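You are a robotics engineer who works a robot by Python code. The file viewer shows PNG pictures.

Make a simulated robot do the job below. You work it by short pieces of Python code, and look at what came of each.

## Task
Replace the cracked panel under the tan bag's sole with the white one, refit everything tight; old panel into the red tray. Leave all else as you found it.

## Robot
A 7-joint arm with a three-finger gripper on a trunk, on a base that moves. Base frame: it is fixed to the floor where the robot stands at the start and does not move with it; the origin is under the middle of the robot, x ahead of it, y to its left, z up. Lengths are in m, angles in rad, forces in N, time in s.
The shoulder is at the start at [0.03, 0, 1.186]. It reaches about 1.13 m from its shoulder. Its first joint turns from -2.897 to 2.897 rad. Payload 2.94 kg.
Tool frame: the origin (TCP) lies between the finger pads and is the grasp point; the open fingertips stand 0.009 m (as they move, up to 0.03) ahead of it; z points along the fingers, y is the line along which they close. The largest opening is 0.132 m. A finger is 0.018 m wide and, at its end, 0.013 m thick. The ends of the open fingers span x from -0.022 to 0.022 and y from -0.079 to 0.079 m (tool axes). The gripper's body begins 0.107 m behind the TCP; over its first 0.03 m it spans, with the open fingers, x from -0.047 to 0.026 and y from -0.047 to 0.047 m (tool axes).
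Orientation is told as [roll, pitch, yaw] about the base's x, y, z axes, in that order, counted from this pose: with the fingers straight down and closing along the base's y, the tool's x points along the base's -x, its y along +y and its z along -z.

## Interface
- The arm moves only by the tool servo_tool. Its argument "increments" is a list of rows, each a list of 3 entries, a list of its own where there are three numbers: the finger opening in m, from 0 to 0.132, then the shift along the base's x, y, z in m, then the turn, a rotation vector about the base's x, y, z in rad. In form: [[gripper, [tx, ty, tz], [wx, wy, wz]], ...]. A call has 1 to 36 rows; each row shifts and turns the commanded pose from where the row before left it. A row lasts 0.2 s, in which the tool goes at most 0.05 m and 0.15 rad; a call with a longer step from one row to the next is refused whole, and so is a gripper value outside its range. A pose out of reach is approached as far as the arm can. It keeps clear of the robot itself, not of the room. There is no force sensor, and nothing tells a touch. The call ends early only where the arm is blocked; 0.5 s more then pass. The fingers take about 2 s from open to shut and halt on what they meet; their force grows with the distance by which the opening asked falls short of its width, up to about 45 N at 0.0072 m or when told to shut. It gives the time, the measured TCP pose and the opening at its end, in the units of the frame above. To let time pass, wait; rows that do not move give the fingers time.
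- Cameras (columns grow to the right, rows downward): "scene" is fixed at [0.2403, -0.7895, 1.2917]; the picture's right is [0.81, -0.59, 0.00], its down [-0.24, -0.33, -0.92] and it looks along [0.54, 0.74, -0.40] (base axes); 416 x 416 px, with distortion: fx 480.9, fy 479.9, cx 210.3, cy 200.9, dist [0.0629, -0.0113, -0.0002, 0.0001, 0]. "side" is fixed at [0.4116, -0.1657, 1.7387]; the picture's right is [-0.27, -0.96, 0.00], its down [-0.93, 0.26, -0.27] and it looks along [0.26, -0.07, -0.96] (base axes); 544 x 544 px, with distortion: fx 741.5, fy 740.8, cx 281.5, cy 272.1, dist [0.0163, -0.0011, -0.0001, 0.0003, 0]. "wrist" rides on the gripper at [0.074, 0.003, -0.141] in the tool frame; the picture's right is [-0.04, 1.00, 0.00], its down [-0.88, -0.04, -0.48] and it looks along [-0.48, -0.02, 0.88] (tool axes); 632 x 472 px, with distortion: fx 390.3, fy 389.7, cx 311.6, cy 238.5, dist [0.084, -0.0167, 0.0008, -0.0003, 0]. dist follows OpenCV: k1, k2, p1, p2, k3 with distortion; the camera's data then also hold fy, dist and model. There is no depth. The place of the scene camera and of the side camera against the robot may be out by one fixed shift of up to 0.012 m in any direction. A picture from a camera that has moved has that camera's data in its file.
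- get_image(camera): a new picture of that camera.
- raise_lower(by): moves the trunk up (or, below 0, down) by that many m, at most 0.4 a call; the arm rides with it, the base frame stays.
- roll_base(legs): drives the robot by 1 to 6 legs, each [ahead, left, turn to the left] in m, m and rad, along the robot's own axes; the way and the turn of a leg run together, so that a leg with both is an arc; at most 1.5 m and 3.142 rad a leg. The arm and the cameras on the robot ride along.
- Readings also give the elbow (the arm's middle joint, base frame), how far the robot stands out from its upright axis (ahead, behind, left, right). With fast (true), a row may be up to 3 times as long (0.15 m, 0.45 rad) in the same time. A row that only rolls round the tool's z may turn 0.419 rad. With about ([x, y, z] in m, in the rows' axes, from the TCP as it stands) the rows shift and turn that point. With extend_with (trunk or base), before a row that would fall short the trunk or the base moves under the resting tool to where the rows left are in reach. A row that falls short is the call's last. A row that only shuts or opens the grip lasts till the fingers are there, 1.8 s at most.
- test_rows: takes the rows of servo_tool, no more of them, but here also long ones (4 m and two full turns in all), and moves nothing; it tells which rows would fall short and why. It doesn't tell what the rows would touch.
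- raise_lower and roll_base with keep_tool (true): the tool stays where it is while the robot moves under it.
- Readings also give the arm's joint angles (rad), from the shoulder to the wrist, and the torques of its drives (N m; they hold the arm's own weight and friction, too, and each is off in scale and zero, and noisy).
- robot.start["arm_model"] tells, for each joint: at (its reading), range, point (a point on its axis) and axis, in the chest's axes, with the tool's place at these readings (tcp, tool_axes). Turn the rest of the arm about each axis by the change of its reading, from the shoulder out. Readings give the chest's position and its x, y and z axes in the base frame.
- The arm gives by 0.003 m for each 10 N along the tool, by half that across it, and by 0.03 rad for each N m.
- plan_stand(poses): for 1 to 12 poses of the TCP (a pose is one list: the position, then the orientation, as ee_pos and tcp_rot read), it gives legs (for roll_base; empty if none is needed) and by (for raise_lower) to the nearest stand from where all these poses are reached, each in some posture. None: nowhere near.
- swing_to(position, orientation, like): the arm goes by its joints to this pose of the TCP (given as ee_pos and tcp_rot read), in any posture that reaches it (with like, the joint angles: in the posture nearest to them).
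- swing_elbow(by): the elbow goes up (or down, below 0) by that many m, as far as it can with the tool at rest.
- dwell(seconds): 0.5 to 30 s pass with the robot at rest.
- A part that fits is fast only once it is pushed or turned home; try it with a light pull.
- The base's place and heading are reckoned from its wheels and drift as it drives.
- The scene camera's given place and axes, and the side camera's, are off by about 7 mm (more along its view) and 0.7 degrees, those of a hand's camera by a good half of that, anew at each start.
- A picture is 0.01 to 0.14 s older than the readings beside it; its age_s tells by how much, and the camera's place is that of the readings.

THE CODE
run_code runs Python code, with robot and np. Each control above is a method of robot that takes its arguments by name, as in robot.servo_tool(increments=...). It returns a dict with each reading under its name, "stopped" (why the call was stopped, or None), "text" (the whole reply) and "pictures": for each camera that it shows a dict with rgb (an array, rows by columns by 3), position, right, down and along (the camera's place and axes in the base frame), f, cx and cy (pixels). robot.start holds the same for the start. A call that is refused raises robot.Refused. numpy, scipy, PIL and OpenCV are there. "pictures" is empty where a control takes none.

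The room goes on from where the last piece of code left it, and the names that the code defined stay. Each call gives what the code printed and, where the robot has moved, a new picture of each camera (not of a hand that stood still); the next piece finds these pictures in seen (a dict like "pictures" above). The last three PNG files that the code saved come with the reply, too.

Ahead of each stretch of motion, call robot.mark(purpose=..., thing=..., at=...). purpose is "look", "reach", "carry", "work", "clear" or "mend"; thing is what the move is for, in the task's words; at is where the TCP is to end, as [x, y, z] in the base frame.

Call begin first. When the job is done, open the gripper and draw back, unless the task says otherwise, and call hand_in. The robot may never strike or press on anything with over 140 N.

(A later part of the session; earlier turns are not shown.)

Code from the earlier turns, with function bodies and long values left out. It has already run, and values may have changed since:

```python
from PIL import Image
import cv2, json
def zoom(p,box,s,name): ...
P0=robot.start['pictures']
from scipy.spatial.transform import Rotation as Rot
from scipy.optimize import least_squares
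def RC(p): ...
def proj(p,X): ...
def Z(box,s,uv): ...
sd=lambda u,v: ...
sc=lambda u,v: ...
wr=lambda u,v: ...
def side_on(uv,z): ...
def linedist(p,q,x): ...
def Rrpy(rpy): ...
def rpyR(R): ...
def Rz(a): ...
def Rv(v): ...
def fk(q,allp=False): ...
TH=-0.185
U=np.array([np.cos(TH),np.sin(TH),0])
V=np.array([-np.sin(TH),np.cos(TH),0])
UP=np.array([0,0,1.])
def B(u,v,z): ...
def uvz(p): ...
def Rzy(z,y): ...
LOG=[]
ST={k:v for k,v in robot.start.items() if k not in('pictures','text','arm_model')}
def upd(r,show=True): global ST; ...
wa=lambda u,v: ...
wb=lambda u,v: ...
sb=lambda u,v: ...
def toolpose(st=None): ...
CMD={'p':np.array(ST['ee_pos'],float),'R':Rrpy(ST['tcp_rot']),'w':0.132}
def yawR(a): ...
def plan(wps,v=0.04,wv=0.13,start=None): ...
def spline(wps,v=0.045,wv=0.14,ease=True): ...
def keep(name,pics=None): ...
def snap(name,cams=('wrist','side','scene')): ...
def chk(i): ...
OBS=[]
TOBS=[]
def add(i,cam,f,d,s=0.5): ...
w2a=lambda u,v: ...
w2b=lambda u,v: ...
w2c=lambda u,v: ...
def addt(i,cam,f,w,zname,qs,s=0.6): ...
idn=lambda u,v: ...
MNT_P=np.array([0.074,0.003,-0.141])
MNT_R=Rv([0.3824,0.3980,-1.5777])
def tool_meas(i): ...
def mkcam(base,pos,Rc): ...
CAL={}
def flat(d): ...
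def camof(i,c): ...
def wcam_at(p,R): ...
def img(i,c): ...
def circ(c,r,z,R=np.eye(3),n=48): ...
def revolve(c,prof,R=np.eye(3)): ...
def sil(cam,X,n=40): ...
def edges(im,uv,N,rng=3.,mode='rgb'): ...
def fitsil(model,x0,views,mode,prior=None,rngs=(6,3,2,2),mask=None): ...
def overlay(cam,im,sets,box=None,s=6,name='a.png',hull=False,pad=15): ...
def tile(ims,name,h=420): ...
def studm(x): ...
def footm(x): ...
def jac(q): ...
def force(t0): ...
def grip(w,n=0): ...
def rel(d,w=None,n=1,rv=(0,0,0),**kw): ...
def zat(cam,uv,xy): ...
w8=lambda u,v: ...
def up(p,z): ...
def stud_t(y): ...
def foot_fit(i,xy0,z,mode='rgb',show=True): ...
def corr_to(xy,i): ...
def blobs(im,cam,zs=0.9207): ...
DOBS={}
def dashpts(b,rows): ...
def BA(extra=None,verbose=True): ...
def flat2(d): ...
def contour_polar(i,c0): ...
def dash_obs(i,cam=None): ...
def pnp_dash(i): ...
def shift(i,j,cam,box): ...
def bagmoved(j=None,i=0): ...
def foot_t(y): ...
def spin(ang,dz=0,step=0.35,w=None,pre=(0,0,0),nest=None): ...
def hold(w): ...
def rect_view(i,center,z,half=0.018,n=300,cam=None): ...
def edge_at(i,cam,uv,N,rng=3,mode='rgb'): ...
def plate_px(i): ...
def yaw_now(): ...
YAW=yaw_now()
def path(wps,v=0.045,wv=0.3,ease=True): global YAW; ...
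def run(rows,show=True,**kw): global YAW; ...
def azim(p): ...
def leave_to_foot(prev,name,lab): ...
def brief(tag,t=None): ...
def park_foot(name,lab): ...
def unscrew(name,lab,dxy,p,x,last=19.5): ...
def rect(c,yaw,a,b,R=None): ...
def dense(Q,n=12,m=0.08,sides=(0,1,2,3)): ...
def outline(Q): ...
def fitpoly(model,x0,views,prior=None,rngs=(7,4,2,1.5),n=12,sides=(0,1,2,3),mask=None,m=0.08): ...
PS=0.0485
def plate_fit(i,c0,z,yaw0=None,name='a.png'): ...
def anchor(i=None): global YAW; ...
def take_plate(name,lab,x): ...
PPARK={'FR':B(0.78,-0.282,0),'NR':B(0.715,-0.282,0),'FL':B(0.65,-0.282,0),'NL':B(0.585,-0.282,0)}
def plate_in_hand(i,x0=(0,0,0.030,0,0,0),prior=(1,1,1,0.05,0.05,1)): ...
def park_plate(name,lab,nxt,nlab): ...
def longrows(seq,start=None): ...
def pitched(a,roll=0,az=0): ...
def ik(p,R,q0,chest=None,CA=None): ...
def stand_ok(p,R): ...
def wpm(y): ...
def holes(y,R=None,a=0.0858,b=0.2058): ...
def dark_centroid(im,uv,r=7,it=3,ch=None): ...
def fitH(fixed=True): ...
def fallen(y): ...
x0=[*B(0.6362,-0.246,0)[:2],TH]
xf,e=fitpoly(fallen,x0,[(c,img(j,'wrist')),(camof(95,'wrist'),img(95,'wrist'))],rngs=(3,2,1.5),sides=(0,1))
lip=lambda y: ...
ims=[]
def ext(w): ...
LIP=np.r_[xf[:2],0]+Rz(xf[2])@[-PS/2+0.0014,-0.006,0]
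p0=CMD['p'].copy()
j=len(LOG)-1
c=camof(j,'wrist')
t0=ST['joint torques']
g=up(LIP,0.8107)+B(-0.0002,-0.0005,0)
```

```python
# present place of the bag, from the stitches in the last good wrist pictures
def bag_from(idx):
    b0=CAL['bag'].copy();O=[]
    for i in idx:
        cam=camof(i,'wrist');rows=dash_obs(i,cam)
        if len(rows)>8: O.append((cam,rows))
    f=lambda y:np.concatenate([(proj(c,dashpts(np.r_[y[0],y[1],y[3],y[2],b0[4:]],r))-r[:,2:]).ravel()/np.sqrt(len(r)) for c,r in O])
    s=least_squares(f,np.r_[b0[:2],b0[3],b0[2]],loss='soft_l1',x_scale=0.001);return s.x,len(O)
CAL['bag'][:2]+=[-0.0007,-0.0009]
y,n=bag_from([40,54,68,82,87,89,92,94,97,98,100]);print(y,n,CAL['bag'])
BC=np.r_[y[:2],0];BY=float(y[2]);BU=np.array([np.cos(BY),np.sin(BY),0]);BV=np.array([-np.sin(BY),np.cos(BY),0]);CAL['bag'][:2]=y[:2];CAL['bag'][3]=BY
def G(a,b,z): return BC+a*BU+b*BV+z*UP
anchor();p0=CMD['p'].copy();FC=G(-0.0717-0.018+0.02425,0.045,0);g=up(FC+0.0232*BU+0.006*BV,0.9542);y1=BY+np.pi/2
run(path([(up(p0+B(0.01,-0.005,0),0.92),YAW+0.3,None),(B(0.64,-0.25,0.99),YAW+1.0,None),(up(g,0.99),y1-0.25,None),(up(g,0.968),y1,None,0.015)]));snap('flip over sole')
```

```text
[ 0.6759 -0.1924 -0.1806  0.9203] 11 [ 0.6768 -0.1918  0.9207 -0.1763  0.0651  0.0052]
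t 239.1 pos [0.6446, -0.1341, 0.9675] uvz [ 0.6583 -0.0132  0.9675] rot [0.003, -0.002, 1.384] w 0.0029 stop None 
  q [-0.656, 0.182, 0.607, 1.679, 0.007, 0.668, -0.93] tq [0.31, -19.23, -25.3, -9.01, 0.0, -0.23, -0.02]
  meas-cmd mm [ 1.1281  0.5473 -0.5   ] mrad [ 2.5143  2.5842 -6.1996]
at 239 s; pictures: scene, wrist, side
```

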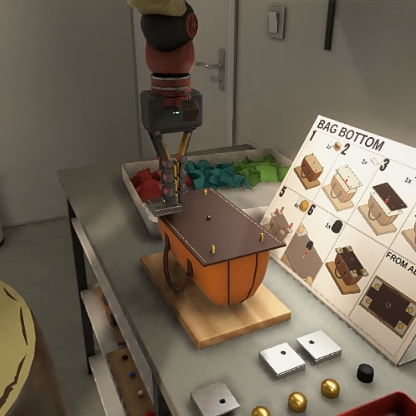

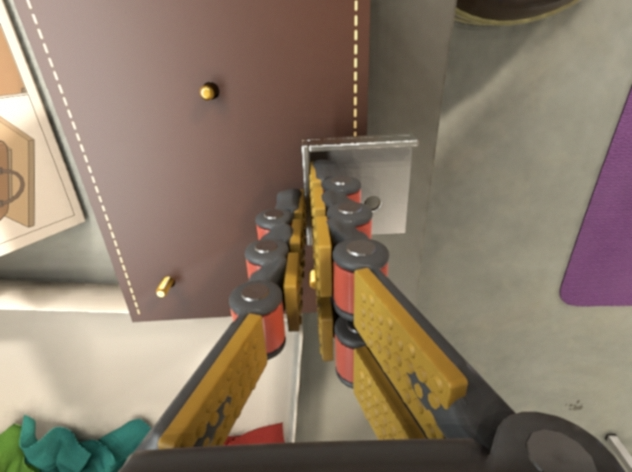

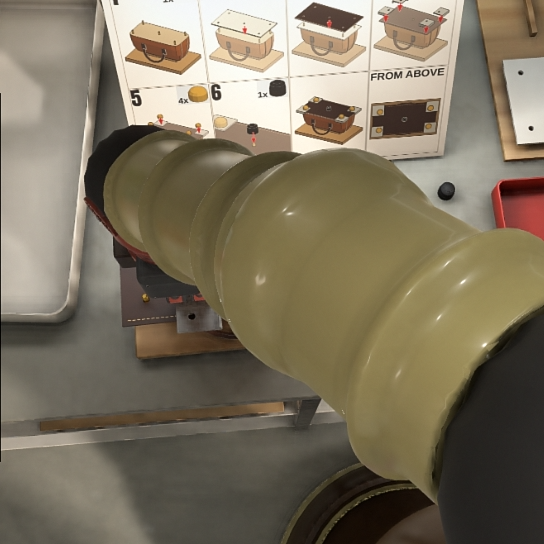

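```python
p,R=anchor();t0=ST['joint torques']
run(path([(up(g,0.9538),None,None,0.006)]),False);brief('down',t0)
run([[0.011,[0,0,0.0008],[0,0,0]]]+hold(0.011)*3,False);brief('open',t0);snap('flip set')
def pitched(a,roll=0,az=0): return Rz(az)@Rv(BV*a)@Rzy(BU,BV)@Rz(roll)
p0=CMD['p'].copy();PRE=G(-0.0717-0.018-0.012-0.031,0.045,0.9185)
wps=[(p0+[0,0,0.025],None,0.011,0.015),(G(-0.10,0.05,1.0),Rv(BV*-0.7)@yawR(BY+np.pi/2+0.6),0.062),(G(-0.145,0.048,0.955),pitched(0.2,np.pi+0.12),0.062),(PRE,pitched(0,np.pi),0.062,0.02)]
rows=spline(wps);print(len(rows),robot.test_rows(increments=rows)['text'])
print([np.round(Rot.from_matrix(b[1]@(a[1] if a[1] is not None else CMD['R']).T).magnitude(),2) for a,b in zip(wps[:-1],wps[1:])])
def tips_along(rows):
    p,R=CMD['p'].copy(),CMD['R'].copy();out=[]
    for gw,t,w in rows:
        p=p+t;R=Rv(w)@R;pts=np.array([p+R@np.array([sx*0.022,sy*(gw/2+0.013),0.032]) for sx in(-1,1) for sy in(-1,1)])
        out.append([((pts-BC)@BU).max(),pts[:,2].min()])
    return np.array(out)
print(tips_along(rows).T)
```

```text
down z 0.9546 w 0.0029 q7 -0.93 tq7 -0.09 err [-0.1 -1.   0.8] yawerr -8.2 F [-0.7  0.2 -0.5] None
open z 0.955 w 0.0109 q7 -0.939 tq7 0.0 err [ 0.4 -0.5  0.4] yawerr -1.2 F [-0.7  0.  -1.6] None
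19 every row is in reach
[np.float64(0.91), np.float64(1.07), np.float64(0.23)]
[[-0.0237 -0.0237 -0.0014 -0.006  -0.0116 -0.0182 -0.0258 -0.0344 -0.0435 -0.0506 -0.0583 -0.0664 -0.075  -0.084  -0.0934 -0.103  -0.1065 -0.1026
  -0.1007]
 [ 0.93    0.9448  0.946   0.9443  0.9431  0.9425  0.9425  0.9431  0.9428  0.937   0.9322  0.9284  0.9255  0.9236  0.9224  0.922   0.916   0.9029
   0.8965]]
at 242 s; pictures: scene, wrist, side
```

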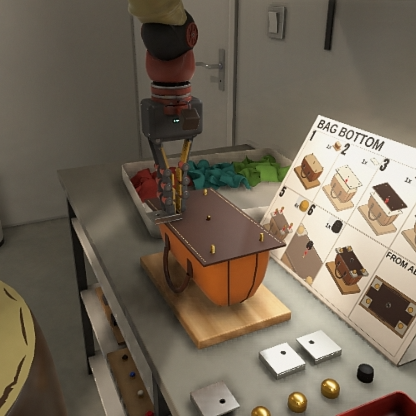

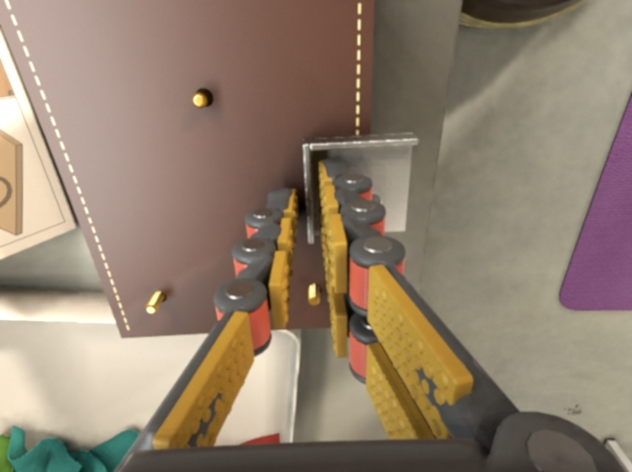

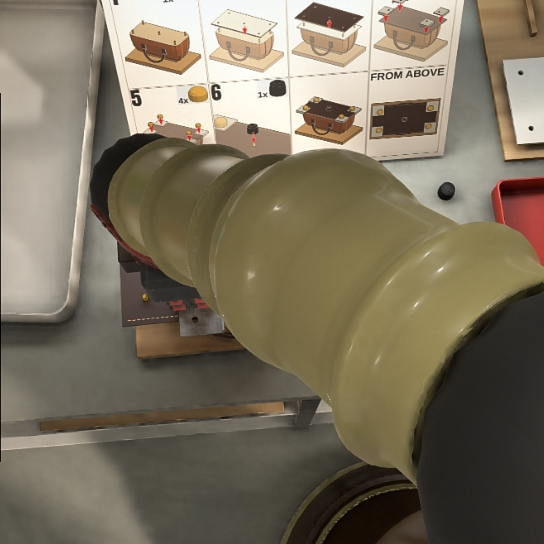

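```python
robot.mark(purpose='mend',thing='fallen corner plate: take it by its sides with a level hand',at=G(-0.105,0.045,0.918).tolist())
wps=[(p0+[0,0,0.032],None,0.011,0.018),(G(-0.11,0.05,1.02),Rv(BV*-0.7)@yawR(BY+np.pi/2+0.6),0.062),(G(-0.155,0.048,0.965),pitched(0.2,np.pi+0.12),0.062),(PRE,pitched(0,np.pi),0.062,0.018)]
rows=spline(wps);tx=robot.test_rows(increments=rows)['text'];print(len(rows),tx);print(tips_along(rows).T)
if 'every row' in tx:
    run(rows);snap('level pre plate')
```

```text
20 every row is in reach
[[-0.0237 -0.0237 -0.002  -0.0081 -0.0151 -0.0231 -0.0322 -0.0423 -0.0529 -0.06   -0.0677 -0.0758 -0.0844 -0.0934 -0.1027 -0.1124 -0.1158 -0.1097
  -0.1037 -0.1007]
 [ 0.9315  0.9493  0.9546  0.9548  0.9556  0.9568  0.9587  0.9613  0.9632  0.956   0.9498  0.9446  0.9404  0.9371  0.9346  0.9328  0.9271  0.9147
   0.9025  0.8965]]
t 246.3 pos [0.554, -0.1255, 0.9195] uvz [ 0.5676 -0.0215  0.9195] rot [-1.078, 1.568, 1.884] w 0.0627 stop None 
  q [-1.395, 0.281, 1.412, 1.478, -1.766, 1.576, 0.035] tq [-0.01, -14.72, -17.73, -0.88, 0.31, 1.46, -0.08]
  meas-cmd mm [ 0.5848 -1.1964  1.    ] mrad [2.6607 0.8602 1.0011]
at 246 s; pictures: scene, wrist, side
```

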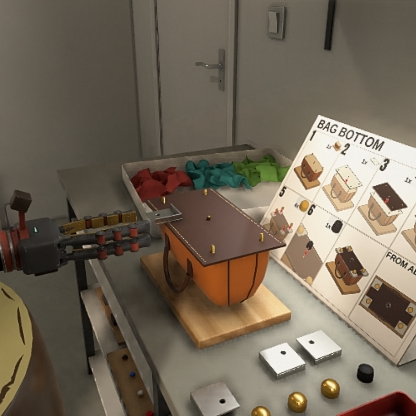

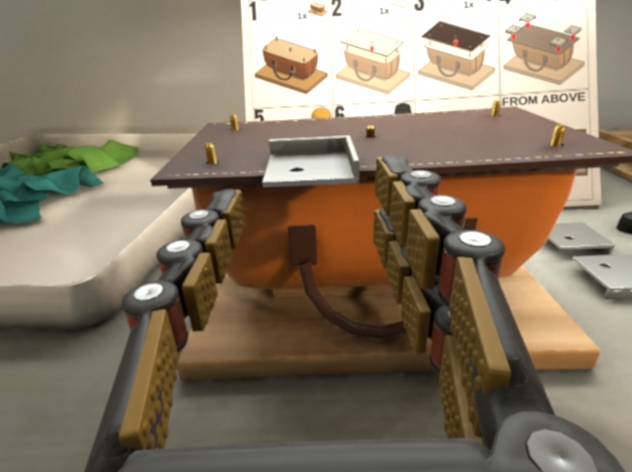

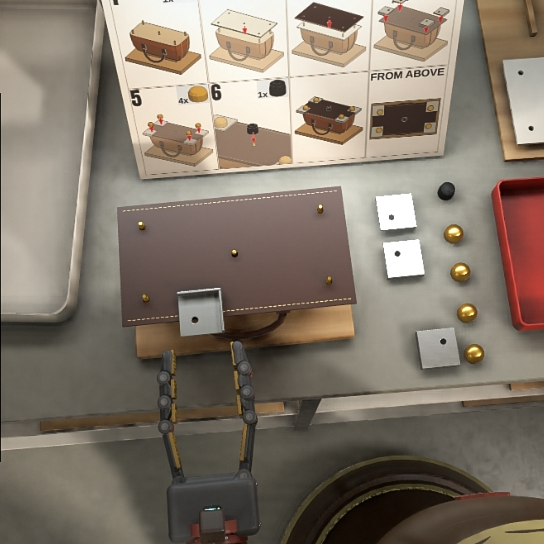

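```python
j=len(LOG)-1;print(j);c=camof(j,'wrist');p,R=tool_meas(j);print(p,Rot.from_matrix(R@CMD['R'].T).as_rotvec())
SW,SL=0.1433,0.2628
sole=lambda z=0.9205:rect(up(BC,z),BY,SW,SL)
POST={n:G(su*0.0429,sv*0.1029,0) for n,su,sv in[('NR',-1,-1),('FR',1,-1),('NL',-1,1),('FL',1,1)]};POST['C']=BC.copy()
sets=[outline(sole()),outline(rect(up(FC,0.923),BY,PS,PS))]+[circ(POST[n],0.003,0.9205) for n in POST]
overlay(c,img(j,'wrist'),sets,box=(140,90,400,220),s=5,name='a.png');overlay(c,img(j,'wrist'),sets,box=(372,90,632,220),s=5,name='b.png')
zoom(img(j,'scene'),(90,180,290,280),6.5,'c.png')
```

```text
108
[ 0.5536 -0.1253  0.9195] [0.0034 0.0009 0.0004]
at 246 s; pictures: a.png, b.png, c.png
```

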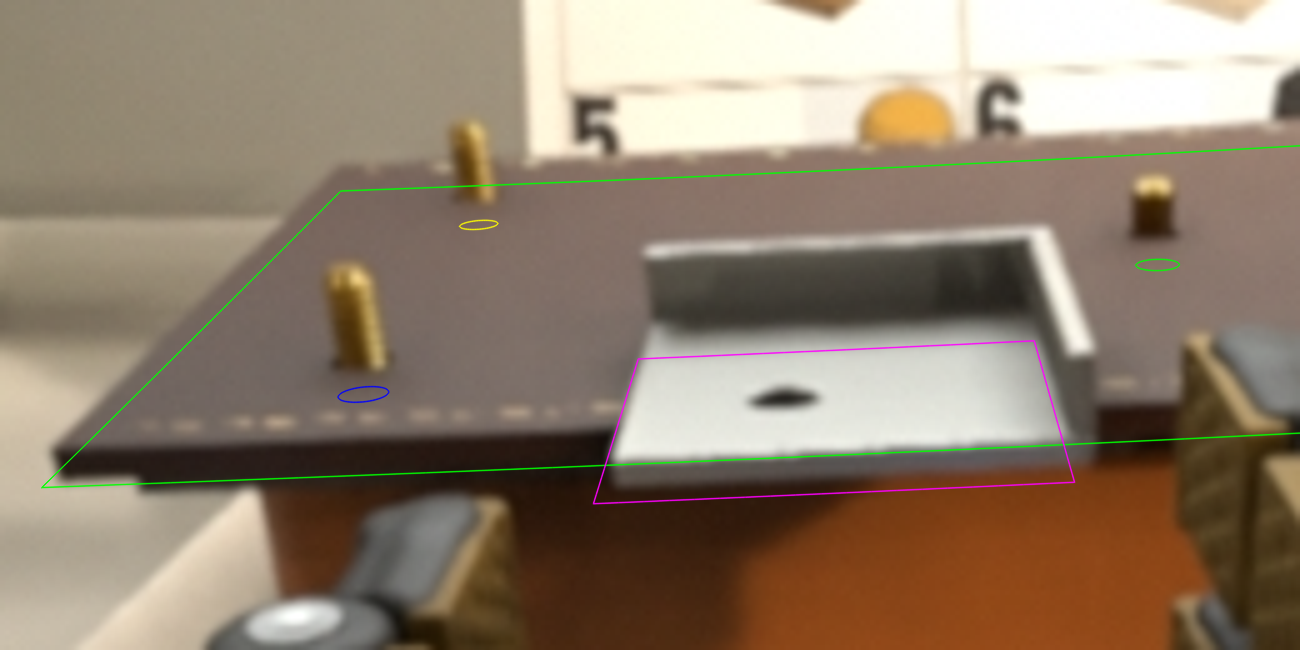

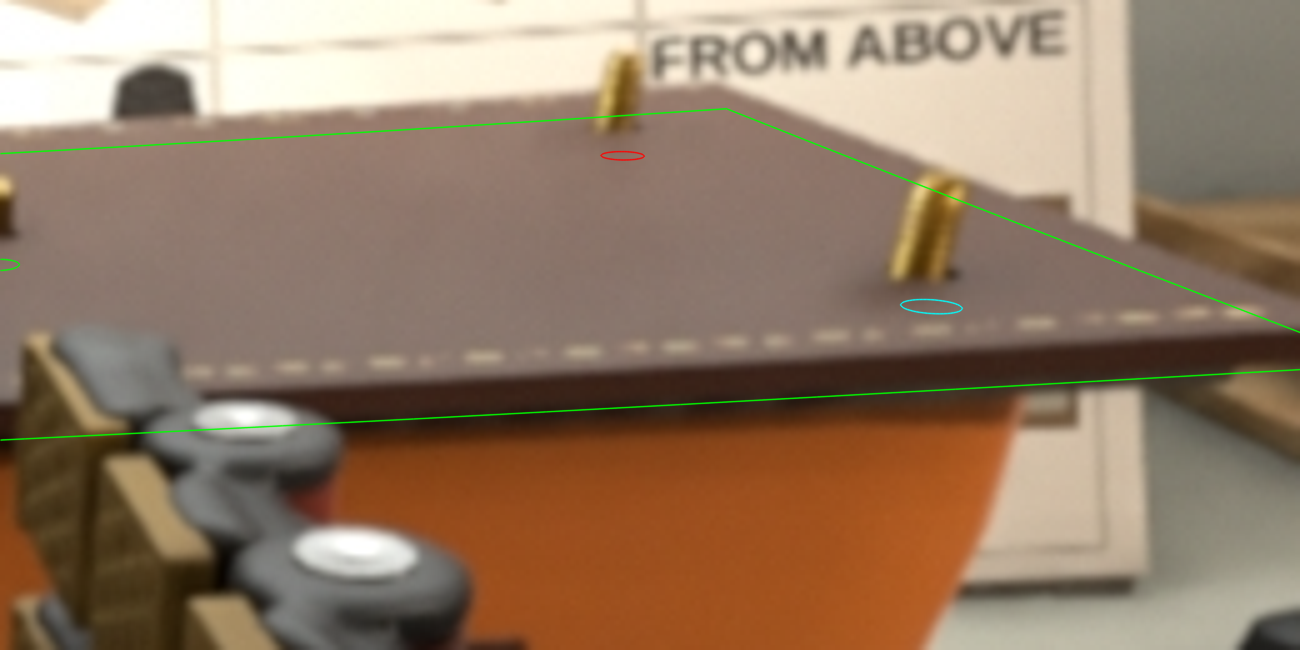

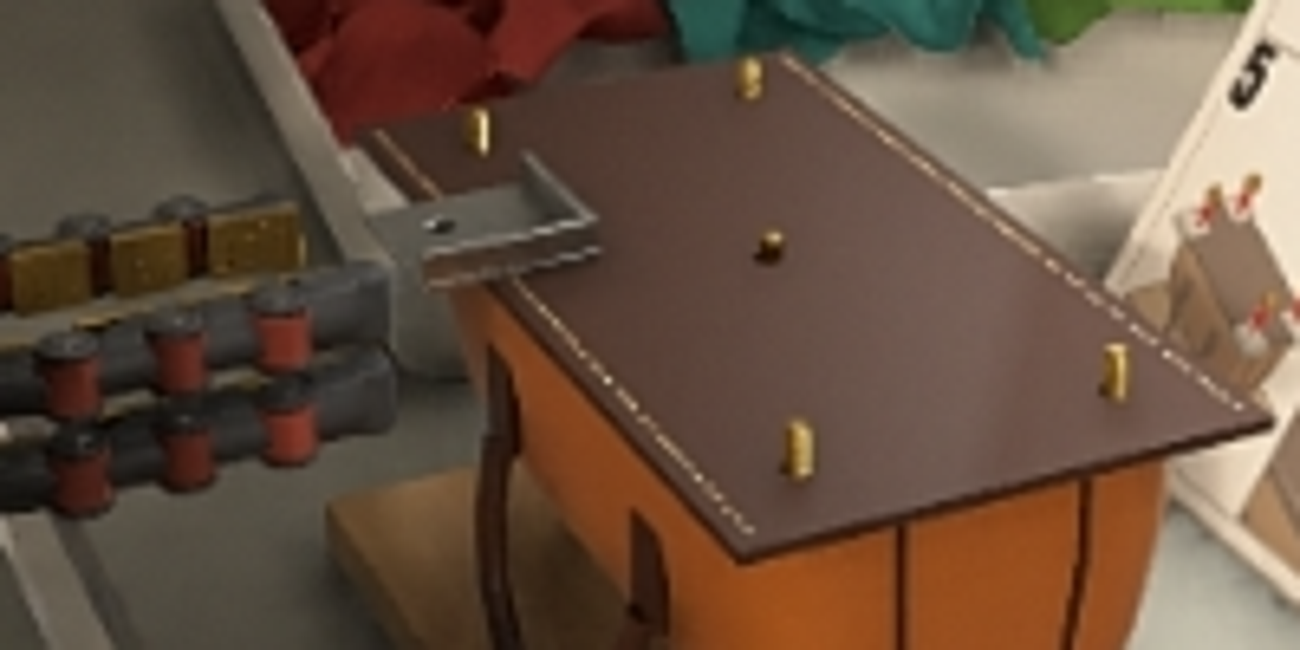

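```python
import copy
CAL_OLD=copy.deepcopy({k:v for k,v in CAL.items()})
za=lambda u,v:Z((140,90),5,(u,v));zb_=lambda u,v:Z((372,90),5,(u,v));zc=lambda u,v:Z((90,180),6.5,(u,v))
SG={'NL':(-1,1),'NR':(-1,-1),'FL':(1,1),'FR':(1,-1),'C':(0,0)}
MO=[(108,'wrist','s','NL',za(53,450)),(108,'wrist','s','FL',za(335,168)),(108,'wrist','s','FR',zb_(712,86)),
(108,'wrist','p','NL',za(358,364)),(108,'wrist','p','FL',za(475,199)),(108,'wrist','p','C',za(1155,233)),(108,'wrist','p','FR',zb_(618,128)),(108,'wrist','p','NR',zb_(925,276)),
(108,'scene','s','NR',zc(740,553)),(108,'scene','s','FR',zc(1272,417)),(108,'scene','s','FL',zc(783,52)),(108,'scene','s','NL',zc(357,134)),
(108,'scene','p','NR',zc(798,474)),(108,'scene','p','FR',zc(1116,396)),(108,'scene','p','C',zc(769,256)),(108,'scene','p','NL',zc(480,152)),(108,'scene','p','FL',zc(749,93))]
# sole corners in the side camera by edge fit
Sc=CAL['cams']['side'];xs_,e=fitpoly(lambda y:rect([y[0],y[1],0.9205],y[2],y[3],y[4]),[BC[0],BC[1],BY,SW,SL],[(Sc,img(100,'side') if False else img(101,'side'))],rngs=(4,2,1.5));print(xs_,e)
for n,X in zip(('NR','FR','FL','NL'),rect([xs_[0],xs_[1],0.9205],xs_[2],xs_[3],xs_[4])): MO.append((101,'side','s',n,tuple(proj(Sc,X)[0])))
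DO={}
for i in [40,51,54,68,79,82,87,89,92,94,97,98,100,106,107]:
    try:
        p_,R_,n,e=pnp_dash(i);rows=dash_obs(i,wcam_at(p_,R_));res_=np.abs(proj(wcam_at(p_,R_),dashpts(CAL['bag'],rows))-rows[:,2:]).max(1)
        if (res_<0.5).sum()>10: DO[i]=rows[res_<0.5]
        print(i,LOG[i][0],n,round(e,2),((p_-tool_meas(i)[0])*1000).round(1),end=' | ')
    except Exception as ex: print(i,ex)
zoom(img(108,'side'),(145,280,275,440),7,'a.png')
```

```text
[ 0.6754 -0.1917 -0.1779  0.1422  0.2626] 0.08918670346425728
40 over FR (12, 11) 0.05 [-1.3 -0.7  0.1] | 51 FR turned (15, 5) 0.06 [-1.1 -0.8 -0.8] | 54 over NL (7, 15) 0.1 [0.5 0.2 0.1] | 68 over FL (30, 30) 0.06 [-0.6 -0.4 -0.8] | 79 FL turned (0, 15) 0.06 [-0.9  0.8  0.5] | 82 over FR plate (0, 20) 0.08 [0.7 0.9 0.3] | 87 over NR plate (24, 17) 0.07 [ 0.9 -0.2 -0. ] | 89 NR plate lifted (22, 16) 0.07 [ 0.5  0.3 -0.8] | 92 over FL plate (0, 20) 0.06 [-0.6  1.   0.3] | 94 FL plate lifted (0, 21) 0.06 [ 0.1 -0.4  0.5] | 97 over NL plate (22, 23) 0.08 [1.2 0.7 0.6] | 98 over NL plate 2 (29, 12) 0.07 [-0.2  0.3 -1. ] | 100 NL plate lifted (29, 13) 0.06 [ 0.9  0.4 -0.6] | 106 flip over sole (11, 21) 0.06 [ 0.3 -0.8  0.7] | 107 flip set (14, 21) 0.08 [ 0.1 -0.7 -0.3] |
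at 246 s; pictures: a.png
```

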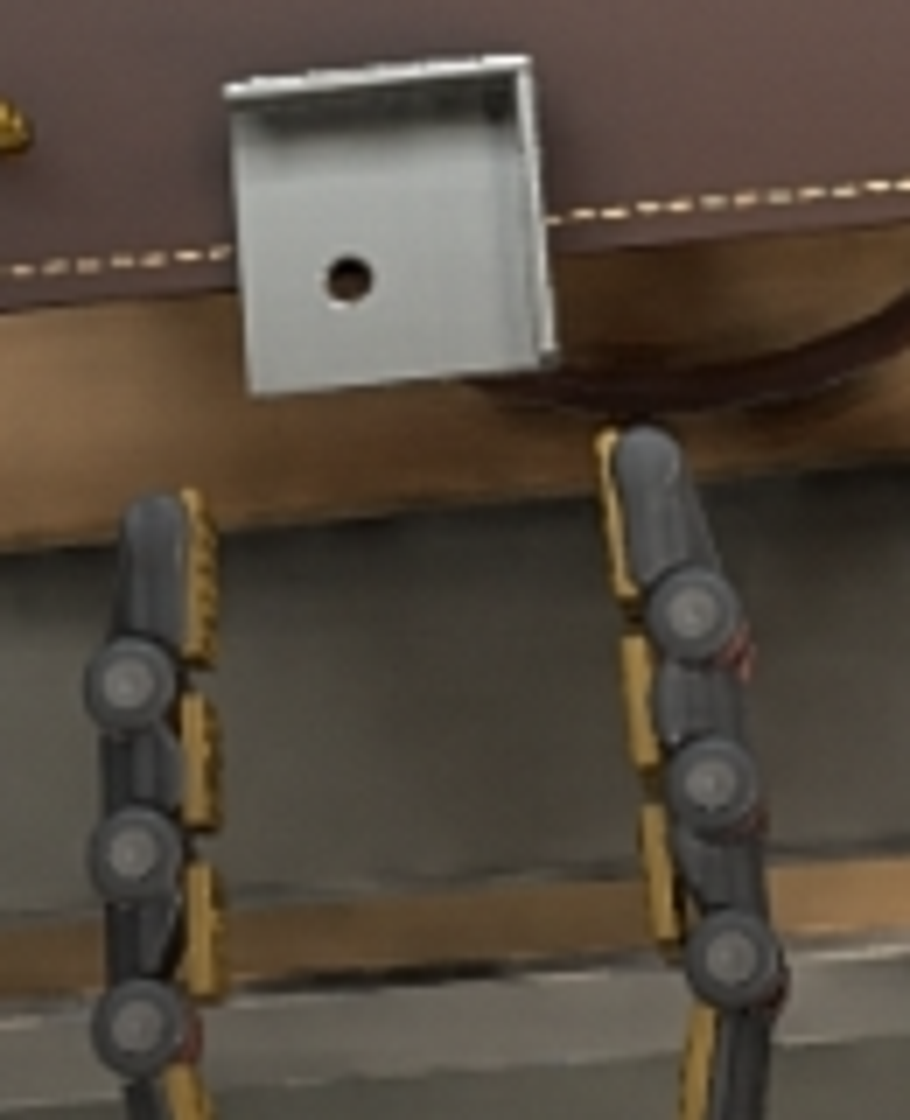

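```python
zs_=lambda u,v:Z((145,280),7,(u,v))
TO2=[(108,'side',[0.0085,-0.0323],'z62',zs_(192,490),0.5),(108,'side',[0.0215,0.0323],'z62',zs_(606,429),0.5),(108,'scene',[0.0085,-0.0314],'z62',zc(300,203),0.7),(108,'scene',[-0.0085,-0.0314],'z62',zc(305,267),0.7)]
DOBS.pop(7,None)
def BA2(tipsig=2.0):
    TT=[(i,c,t,z or 'zopen',uv,s*(tipsig if c=='wrist' else 1)) for i,c,t,z,uv,s in TOBS]+TO2
    names=sorted({o[2] for o in OBS});idx=sorted({o[0] for o in OBS if o[1]=='wrist'}|{o[0] for o in TT}|set(DOBS)|set(DO)|{o[0] for o in MO if o[1]=='wrist'});zn=sorted({o[3] for o in TT})
    TM={i:tool_meas(i) for i in idx}
    def unpack(x):
        d=dict(mnt=x[0:6],side=x[6:12],scene=x[12:18],drift=x[18:21],bag1=x[21:27],b2=x[27:30],dim=x[30:34]);k=34
        d['bag']=np.r_[d['b2'][:2],d['bag1'][2],d['b2'][2],d['bag1'][4:]]
        d['tool']={i:x[k+6*j:k+6*j+6] for j,i in enumerate(idx)};k+=6*len(idx)
        d['z']={n:x[k+j] for j,n in enumerate(zn)};k+=len(zn)
        d['pt']={n:x[k+3*j:k+3*j+3] for j,n in enumerate(names)};return d
    def tp(d,i):
        p,R=TM[i];e=d['tool'][i];p=p+e[:3];R=Rv(e[3:])@R
        if i==0: p=Rz(d['drift'][2])@p+np.r_[d['drift'][:2],0];R=Rz(d['drift'][2])@R
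        return p,R
    def cam(d,i,c):
        if c=='wrist':
            p,R=tp(d,i);return mkcam(P0[c],p+R@(MNT_P+d['mnt'][:3]),Rv(d['mnt'][3:])@MNT_R@R.T)
        return mkcam(P0[c],P0[c]['position']+d[c][:3],Rv(d[c][3:])@RC(P0[c]))
    grp={}
    for o in OBS: grp.setdefault((o[0] if o[1]=='wrist' else 0,o[1]),[]).append(o)
    def res(x,det=False):
        d=unpack(x);r=[];D=[];CC={}
        def cc(i,c):
            k=(i if c=='wrist' else 0,c)
            if k not in CC: CC[k]=cam(d,i,c)
            return CC[k]
        for (i,c),os_ in grp.items():
            e=proj(cc(i,c),[d['pt'][o[2]] for o in os_])-np.array([o[3] for o in os_]);r.append((e/np.array([[o[4]] for o in os_])).ravel())
        for b,dd in((d['bag1'],DOBS),(d['bag'],DO)):
            for i,rows in dd.items():
                e=proj(cc(i,'wrist'),dashpts(b,rows))-rows[:,2:];r.append(e.ravel()/0.3)
        b=d['bag']
        for i,c,kind,n,uv in MO:
            dm=d['dim'][:2] if kind=='s' else d['dim'][2:];X=b[:3]+Rz(b[3])@np.r_[np.array(SG[n])*dm/2,0]
            e=proj(cc(i,c),X)[0]-uv;r.append(e/(0.3 if c=='side' else 0.6));D.append((i,c,kind,n,e.round(1)))
        for i,c,t,z,uv,s in TT:
            p,R=tp(d,i);e=proj(cc(i,c),p+R@np.r_[t[:2],d['z'][z]])[0]-uv;r.append(e/s);D.append((i,c,'tip',e.round(1)))
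        r+=[d['mnt']/np.r_[[0.003]*3,[0.006]*3],d['side']/np.r_[[0.015]*3,[0.012]*3],d['scene']/np.r_[[0.015]*3,[0.012]*3],d['drift']/0.015]
        for i in idx: r.append(d['tool'][i]/np.r_[[0.0008]*3,[0.002]*3])
        r.append(np.array(flat(d)))
        return D if det else np.concatenate(r)
    x0=np.r_[CAL['mnt'],CAL['side'],CAL['scene'],CAL['drift'],CAL.get('bag1',CAL['bag0']),CAL['bag'][[0,1,3]],SW,SL,0.0858,0.2058].tolist()
    for i in idx: x0+=list(CAL['tool'].get(i,np.zeros(6)))
    x0+=[0.009 if n=='zopen' else 0.03 for n in zn]
    for n in names: x0+=list(CAL['pt'][n])
    s=least_squares(res,np.array(x0),loss='soft_l1',f_scale=2,x_scale=0.001,max_nfev=12)
    d=unpack(s.x);d['cams']={c:cam(d,0,c) for c in('side','scene')};d['wcam']={i:cam(d,i,'wrist') for i in idx};d['tp']={i:tp(d,i) for i in idx}
    print('cost',s.cost,len(s.fun))
    for k in('mnt','side','scene','drift','bag1','bag','dim'): print(k,d[k]*1000)
    print(d['z'],'108',d['tool'][108]*1000,'rms tool',np.std([v for v in d['tool'].values()],0)*1000)
    for e in res(s.x,True):
        if np.abs(e[-1]).max()>0.9: print('  ',e)
    return d
d2=BA2()
for k in('NRoo','NRii','FLoo','bNR','whN'): print(k,uvz(d2['pt'][k]))
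```

```text
cost 162.44797481007896 1622
mnt [ 0.8676  0.4053 -4.1022  2.2922 -6.5963 -1.5797]
side [ 5.8119 -5.7196 -8.5774 -7.92   -5.5977 -9.6791]
scene [-4.1647 -5.9388 -1.6599  2.9793 -6.7352 -2.5239]
drift [ 6.4709 -2.127  -8.4543]
bag1 [ 678.0104 -191.3148  923.3361 -175.8642   65.1871    5.2366]
bag [ 675.9614 -192.3458  923.3361 -179.3132   65.1871    5.2366]
dim [141.9323 261.8223  86.3889 206.9237]
{'z50': np.float64(0.027617680767844936), 'z62': np.float64(0.029074542323817527), 'zopen': np.float64(0.006372449037003399)} 108 [-0.6458  0.1936  0.3649  0.0711  0.3107 -1.4157] rms tool [0.526  0.5231 0.3944 0.603  0.7656 1.8072]
   (108, 'scene', 's', 'FL', array([ 1.2, -0.7]))
NRoo [ 0.6281 -0.1988  0.9251]
NRii [ 0.6763 -0.1494  0.9261]
FLoo [0.7754 0.0722 0.9259]
bNR [ 0.6192 -0.2034  0.7956]
whN [ 0.8825 -0.4818  0.8002]
at 246 s; pictures: none, as the robot has not moved
```

```python
CAL.update(d2);TC=wcam_at(np.zeros(3),np.eye(3));Sc,Cc=CAL['cams']['side'],CAL['cams']['scene']
def ext(w): return 0.030-(0.0597-np.sqrt(0.0597**2-((w-0.041)/2)**2))
ZS=0.9233;ZB=0.7808;SW,SL=0.142,0.262
def setbag(x,y,yaw):
    global BC,BY,BU,BV,POST
    BC=np.array([x,y,0.]);BY=float(yaw);BU=np.array([np.cos(BY),np.sin(BY),0]);BV=np.array([-np.sin(BY),np.cos(BY),0])
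    POST={n:G(su*PA/2,sv*PB/2,0) for n,(su,sv) in SG.items()};CAL['bag'][:2]=x,y;CAL['bag'][3]=yaw
PA,PB=0.0858,0.2058;setbag(*CAL['bag'][[0,1,3]])
def bagc(p): return np.array([(p-BC)@BU,(p-BC)@BV,p[2]])
for i in (4,8,9):
    x,e=fitsil(stud_t,[0,0.0005,0.0294],[(TC,img(i,'wrist'))],'dark',prior=[1,1,0.0003],rngs=(3,2,2));print(i,x*1000,e)
xp,e=fitpoly(lambda y:rect([y[0],y[1],ZS+0.0025],y[2],PS,PS),[FC[0],FC[1],BY],[(Sc,img(108,'side')),(camof(108,'wrist'),img(108,'wrist'))],rngs=(3,2,1.5),sides=(2,3));print(bagc(np.r_[xp[:2],0]),xp[2]-BY,e)
tile([overlay(cc,img(108,n),[outline(rect([xp[0],xp[1],ZS+0.0025],xp[2],PS,PS))],s=8,name=None,pad=12) for cc,n in((Sc,'side'),(camof(108,'wrist'),'wrist'))],'a.png',480)
p,R=CAL['tp'][108];print(bagc(p),Rot.from_matrix(R@CMD['R'].T).as_rotvec())
```

```text
4 [ 0.1895  0.3603 29.4016] 0.34997370531534244
8 [ 0.1954  0.6304 29.4577] 0.16865817264593375
9 [ 0.3872  0.5501 29.3805] 0.316013627365038
[-0.0651  0.0433  0.    ] -0.003764949642161758 0.23836622427194243
[-0.133   0.0442  0.9198] [ 0.0035  0.0012 -0.001 ]
at 246 s; pictures: a.png
```

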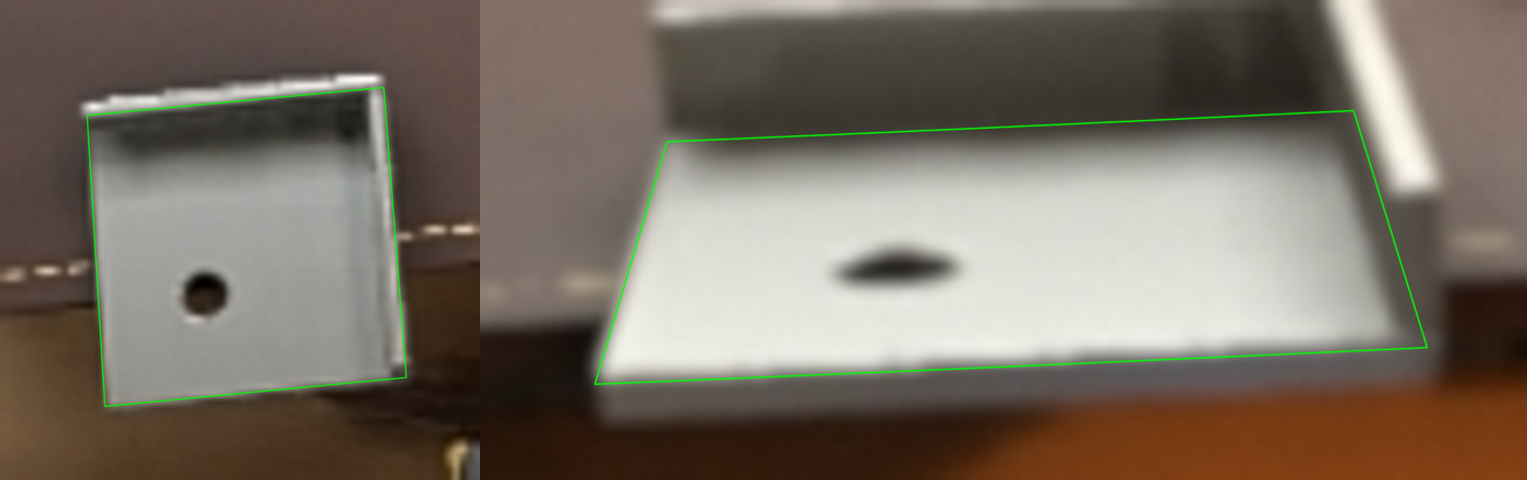

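```python
CMD['p']=p.copy();t0=ST['joint torques']
run(spline([(G(-0.1037,0.0433,0.9196),None,0.06,0.012)]),False);brief('in',t0)
run(hold(0.043),False);brief('grip',t0);snap('flip gripped')
def T(seq):
    try: return robot.test_rows(increments=longrows(seq))['text'][:260]
    except robot.Refused as ex: return str(ex)
p0=CMD['p'].copy()
base=[(p0+[0,0,0.03],pitched(0,np.pi)),(B(0.57,0.07,0.96),pitched(0.1,1.5*np.pi)),(B(0.565,0.14,0.88),pitched(0.35,1.97*np.pi)),(B(0.565,0.15,0.81),pitched(0.35,0))]
print('put',T(base))
back=[(B(0.54,0.13,0.88),pitched(0.2,1.8*np.pi)),(G(-0.115,0,0.92),pitched(0,1.5*np.pi)),(G(-0.096,0,0.92),pitched(0,1.5*np.pi)),(G(-0.096,0,0.96),pitched(0,1.5*np.pi))]
print('pinch',T(base+back))
for rl in(1.5*np.pi,0.5*np.pi):
  for tg,az in[((0.49,0.33,0.782),0),((0.49,0.25,0.782),0),((0.50,0.25,0.782),0.1),((0.63,0.17,0.84),0.4),((0.63,0.14,0.84),0.7)]:
    s=[(G(-0.096,0,0.96),pitched(0,rl)),(B(tg[0],tg[1],0.95),pitched(0,rl,az)),(B(*tg),pitched(0,rl,az))];print(round(rl,1),tg,az,T(s))
```

```text
in z 0.9196 w 0.0599 q7 0.017 tq7 -0.06 err [ 1.2 -0.5  0. ] yawerr -2.8 F [ 1.2  0.8 -0.4] None
grip z 0.9196 w 0.0487 q7 0.024 tq7 -0.06 err [ 0.9 -0.9  0. ] yawerr -4.0 F [ 0.2  1.3 -2.3] None
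put every row is in reach
pinch would fall short: row 5, 6 (row 5: the arm would meet the robot's body; short by 0.048 m and 0.401 rad; another posture of the arm reaches the last pose; with extend_with the robot looks for a place from which the rows are in reach)
4.7 (0.49, 0.33, 0.782) 0 would fall short: row 2, 3 (row 2: the arm would meet the robot's body; short by 0.253 m and 0.0 rad; no clear posture reaches the last pose from here; it does with the base -0.141 m ahead and 0.141 to the left; with extend_with the robot looks for a place fro
4.7 (0.49, 0.25, 0.782) 0 would fall short: row 2, 3 (row 2: the arm would meet the robot's body; short by 0.198 m and 0.0 rad; no clear posture reaches the last pose from here; it does with the base -0.141 m ahead and 0.141 to the left; with extend_with the robot looks for a place fro
4.7 (0.5, 0.25, 0.782) 0.1 would fall short: row 2, 3 (row 2: the arm would meet the robot's body; short by 0.181 m and 0.052 rad; no clear posture reaches the last pose from here; it does with the base -0.1 m ahead and 0.0 to the left; with extend_with the robot looks for a place from 
4.7 (0.63, 0.17, 0.84) 0.4 every row is in reach
4.7 (0.63, 0.14, 0.84) 0.7 every row is in reach
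1.6 (0.49, 0.33, 0.782) 0 would fall short: row 2, 3 (row 2: the arm would meet the robot's body; short by 0.258 m and 0.0 rad; no clear posture reaches the last pose from here; it does with the base -0.141 m ahead and 0.141 to the left; with extend_with the robot looks for a place fro
1.6 (0.49, 0.25, 0.782) 0 would fall short: row 2, 3 (row 2: the arm would meet the robot's body; short by 0.198 m and 0.0 rad; no clear posture reaches the last pose from here; it does with the base -0.141 m ahead and 0.141 to the left; with extend_with the robot looks for a place fro
1.6 (0.5, 0.25, 0.782) 0.1 would fall short: row 2, 3 (row 2: the arm would meet the robot's body; short by 0.181 m and 0.052 rad; no clear posture reaches the last pose from here; it does with the base -0.1 m ahead and 0.0 to the left; with extend_with the robot looks for a place from 
1.6 (0.63, 0.17, 0.84) 0.4 every row is in reach
1.6 (0.63, 0.14, 0.84) 0.7 every row is in reach
at 249 s; pictures: scene, wrist, side
```

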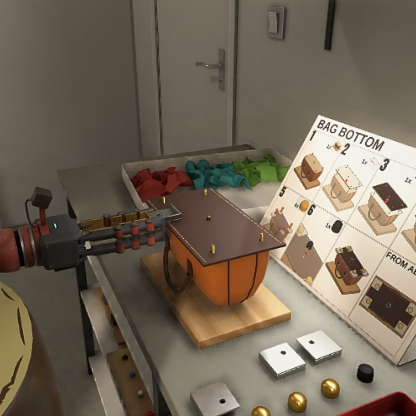

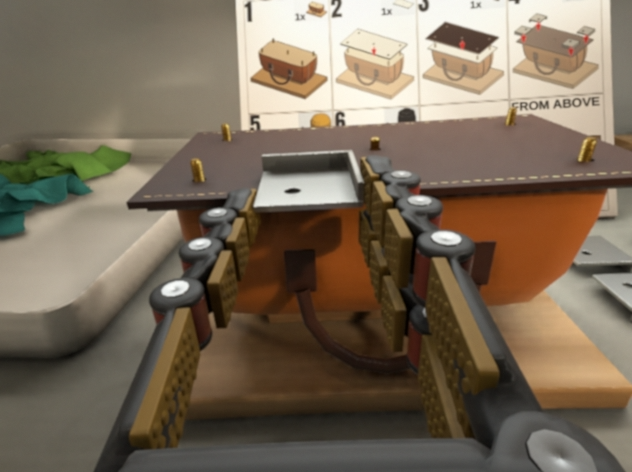

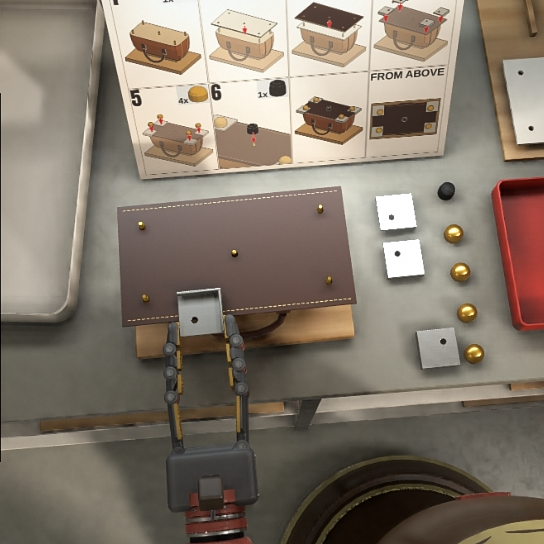

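```python
def ortho(cam,im,z,u0,u1,v0,v1,res=0.0005):
    us=np.arange(u1,u0,-res);vs=np.arange(v1,v0,-res);A,Bv=np.meshgrid(us,vs,indexing='ij');X=A[...,None]*U+Bv[...,None]*V+z*UP
    uv=proj(cam,X.reshape(-1,3)).reshape(*A.shape,2).astype(np.float32);d=(X-cam['position'])@cam['along'];bad=d<0.55*np.linalg.norm(X-cam['position'],axis=-1);uv[bad]=-9
    I=cv2.remap(im,uv[...,0],uv[...,1],cv2.INTER_CUBIC)
    for u in np.arange(np.ceil(u0*20)/20,u1,0.05): y=int((u1-u)/res);cv2.line(I,(0,y),(I.shape[1],y),(0,255,255),1);cv2.putText(I,'%.2f'%u,(2,y-2),0,0.45,(0,255,0),1)
    for v in np.arange(np.ceil(v0*20)/20,v1,0.05): x=int((v1-v)/res);cv2.line(I,(x,0),(x,I.shape[0]),(0,255,255),1);cv2.putText(I,'%.2f'%v,(x+2,12),0,0.45,(0,255,0),1)
    return I
for z,nm in((0.835,'a.png'),):
    ims=[ortho(c,im,z,0.60,0.92,0.08,0.32,0.0006) for c,im in[(Sc,img(108,'side')),(camof(97,'wrist'),img(97,'wrist')),(camof(94,'wrist'),img(94,'wrist'))]]
    ims2=[ortho(c,im,z,0.60,0.92,0.08,0.32,0.0006) for c,im in[(camof(108,'wrist'),img(108,'wrist')),(camof(0,'wrist'),img(0,'wrist')),(camof(79,'wrist'),img(79,'wrist'))]]
    Image.fromarray(np.vstack([np.hstack(ims),np.hstack(ims2)])).save(nm)
zoom(img(108,'wrist'),(0,110,240,340),5,'b.png')
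```

```text
at 249 s; pictures: a.png, b.png
```

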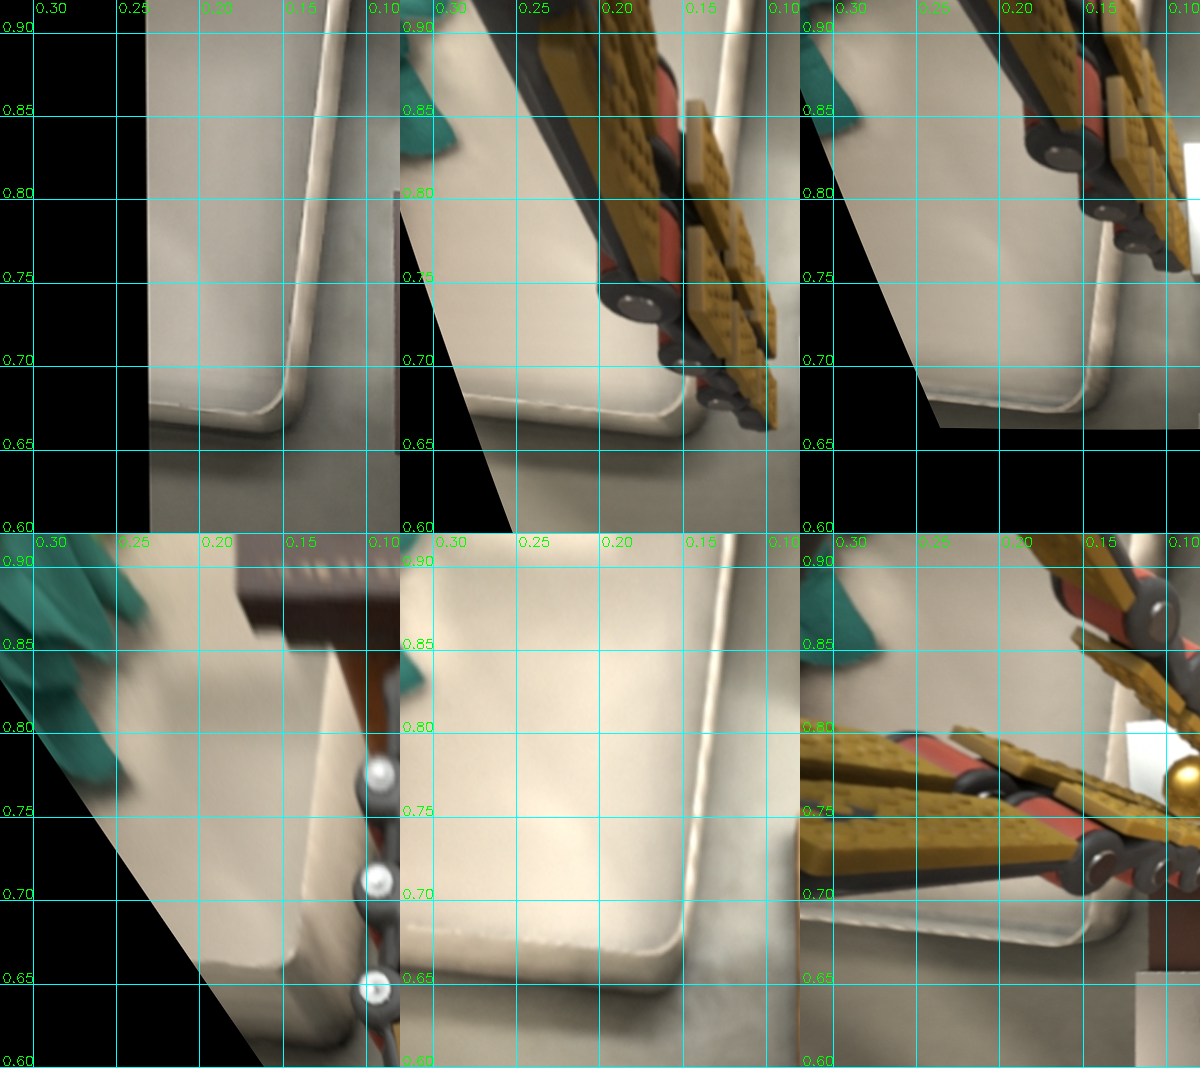

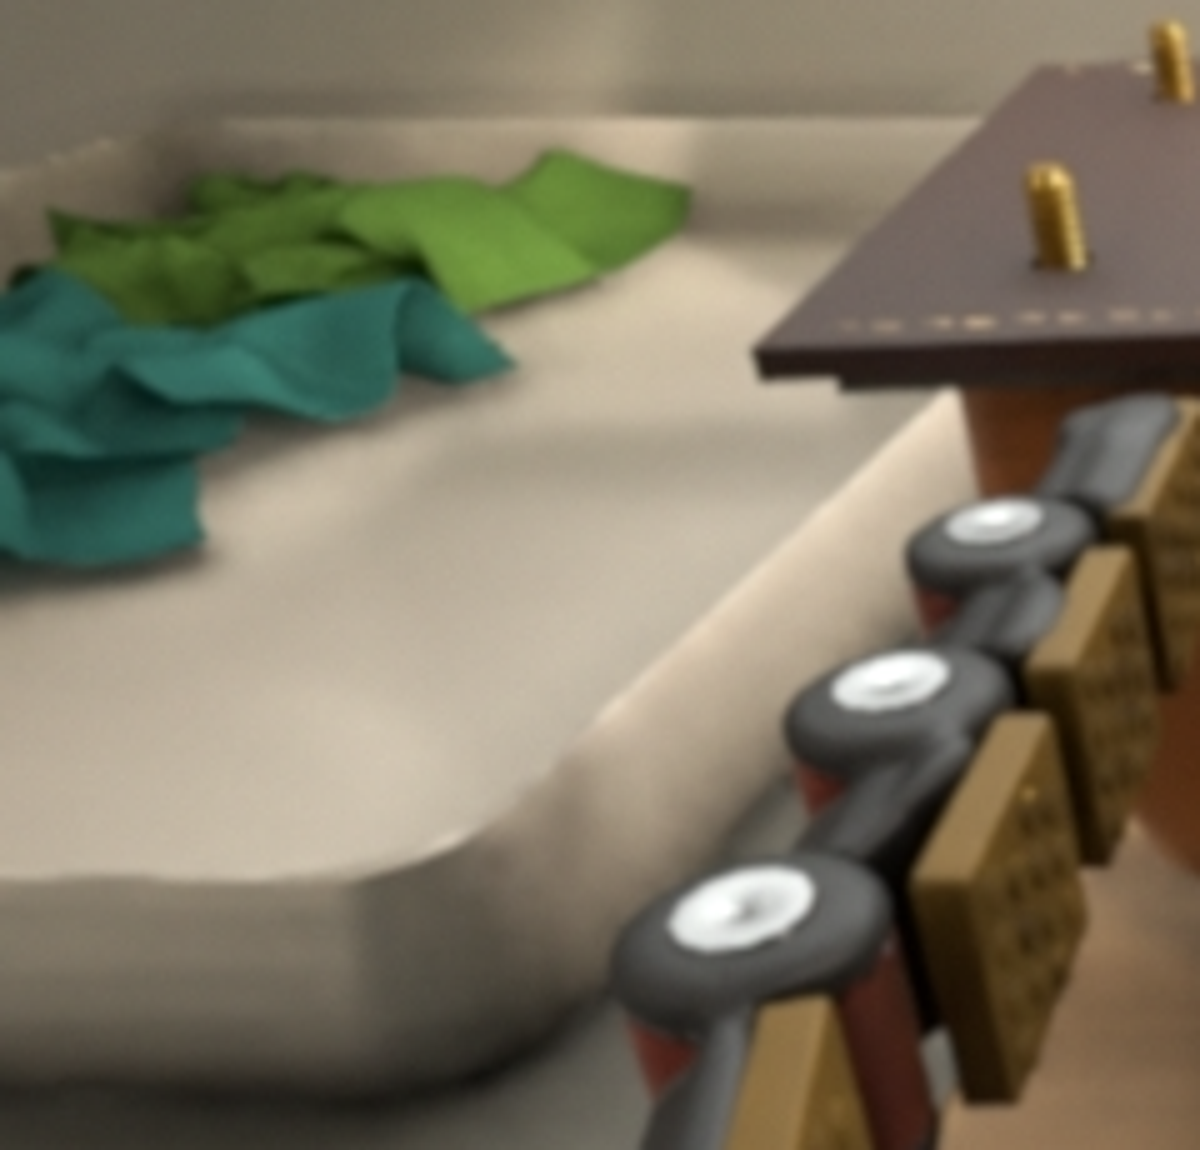

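```python
p,R=anchor();p0=p.copy();a=0.32;pk=B(0.574,0.24,0.8135);PPARK['FL']=B(0.61,0.24,0)
robot.mark(purpose='mend',thing='fallen corner plate: roll it right way up and set it on the bench',at=pk.tolist())
wps=[(p0+[0,0,0.02],None,None,0.012),(B(0.585,0.02,0.965),pitched(0.05,np.pi+0.5),None),(B(0.58,0.13,0.95),pitched(0.15,np.pi+1.6),None),(B(0.576,0.22,0.90),pitched(0.28,np.pi+2.7),None),(pk+[0,0,0.02],pitched(a,0),None,0.03)]
rows=spline(wps,wv=0.145);tx=robot.test_rows(increments=rows)['text'];print(len(rows),tx)
if 'every row' in tx:
    run(rows);snap('flip low')
```

```text
25 would fall short: row 24, 25 (row 24: the arm would meet the robot's body; short by 0.015 m and 0.087 rad; the last pose is in reach with the trunk moved by -0.05 m; with extend_with the robot looks for a place from which the rows are in reach)
at 249 s; pictures: scene, wrist, side
```

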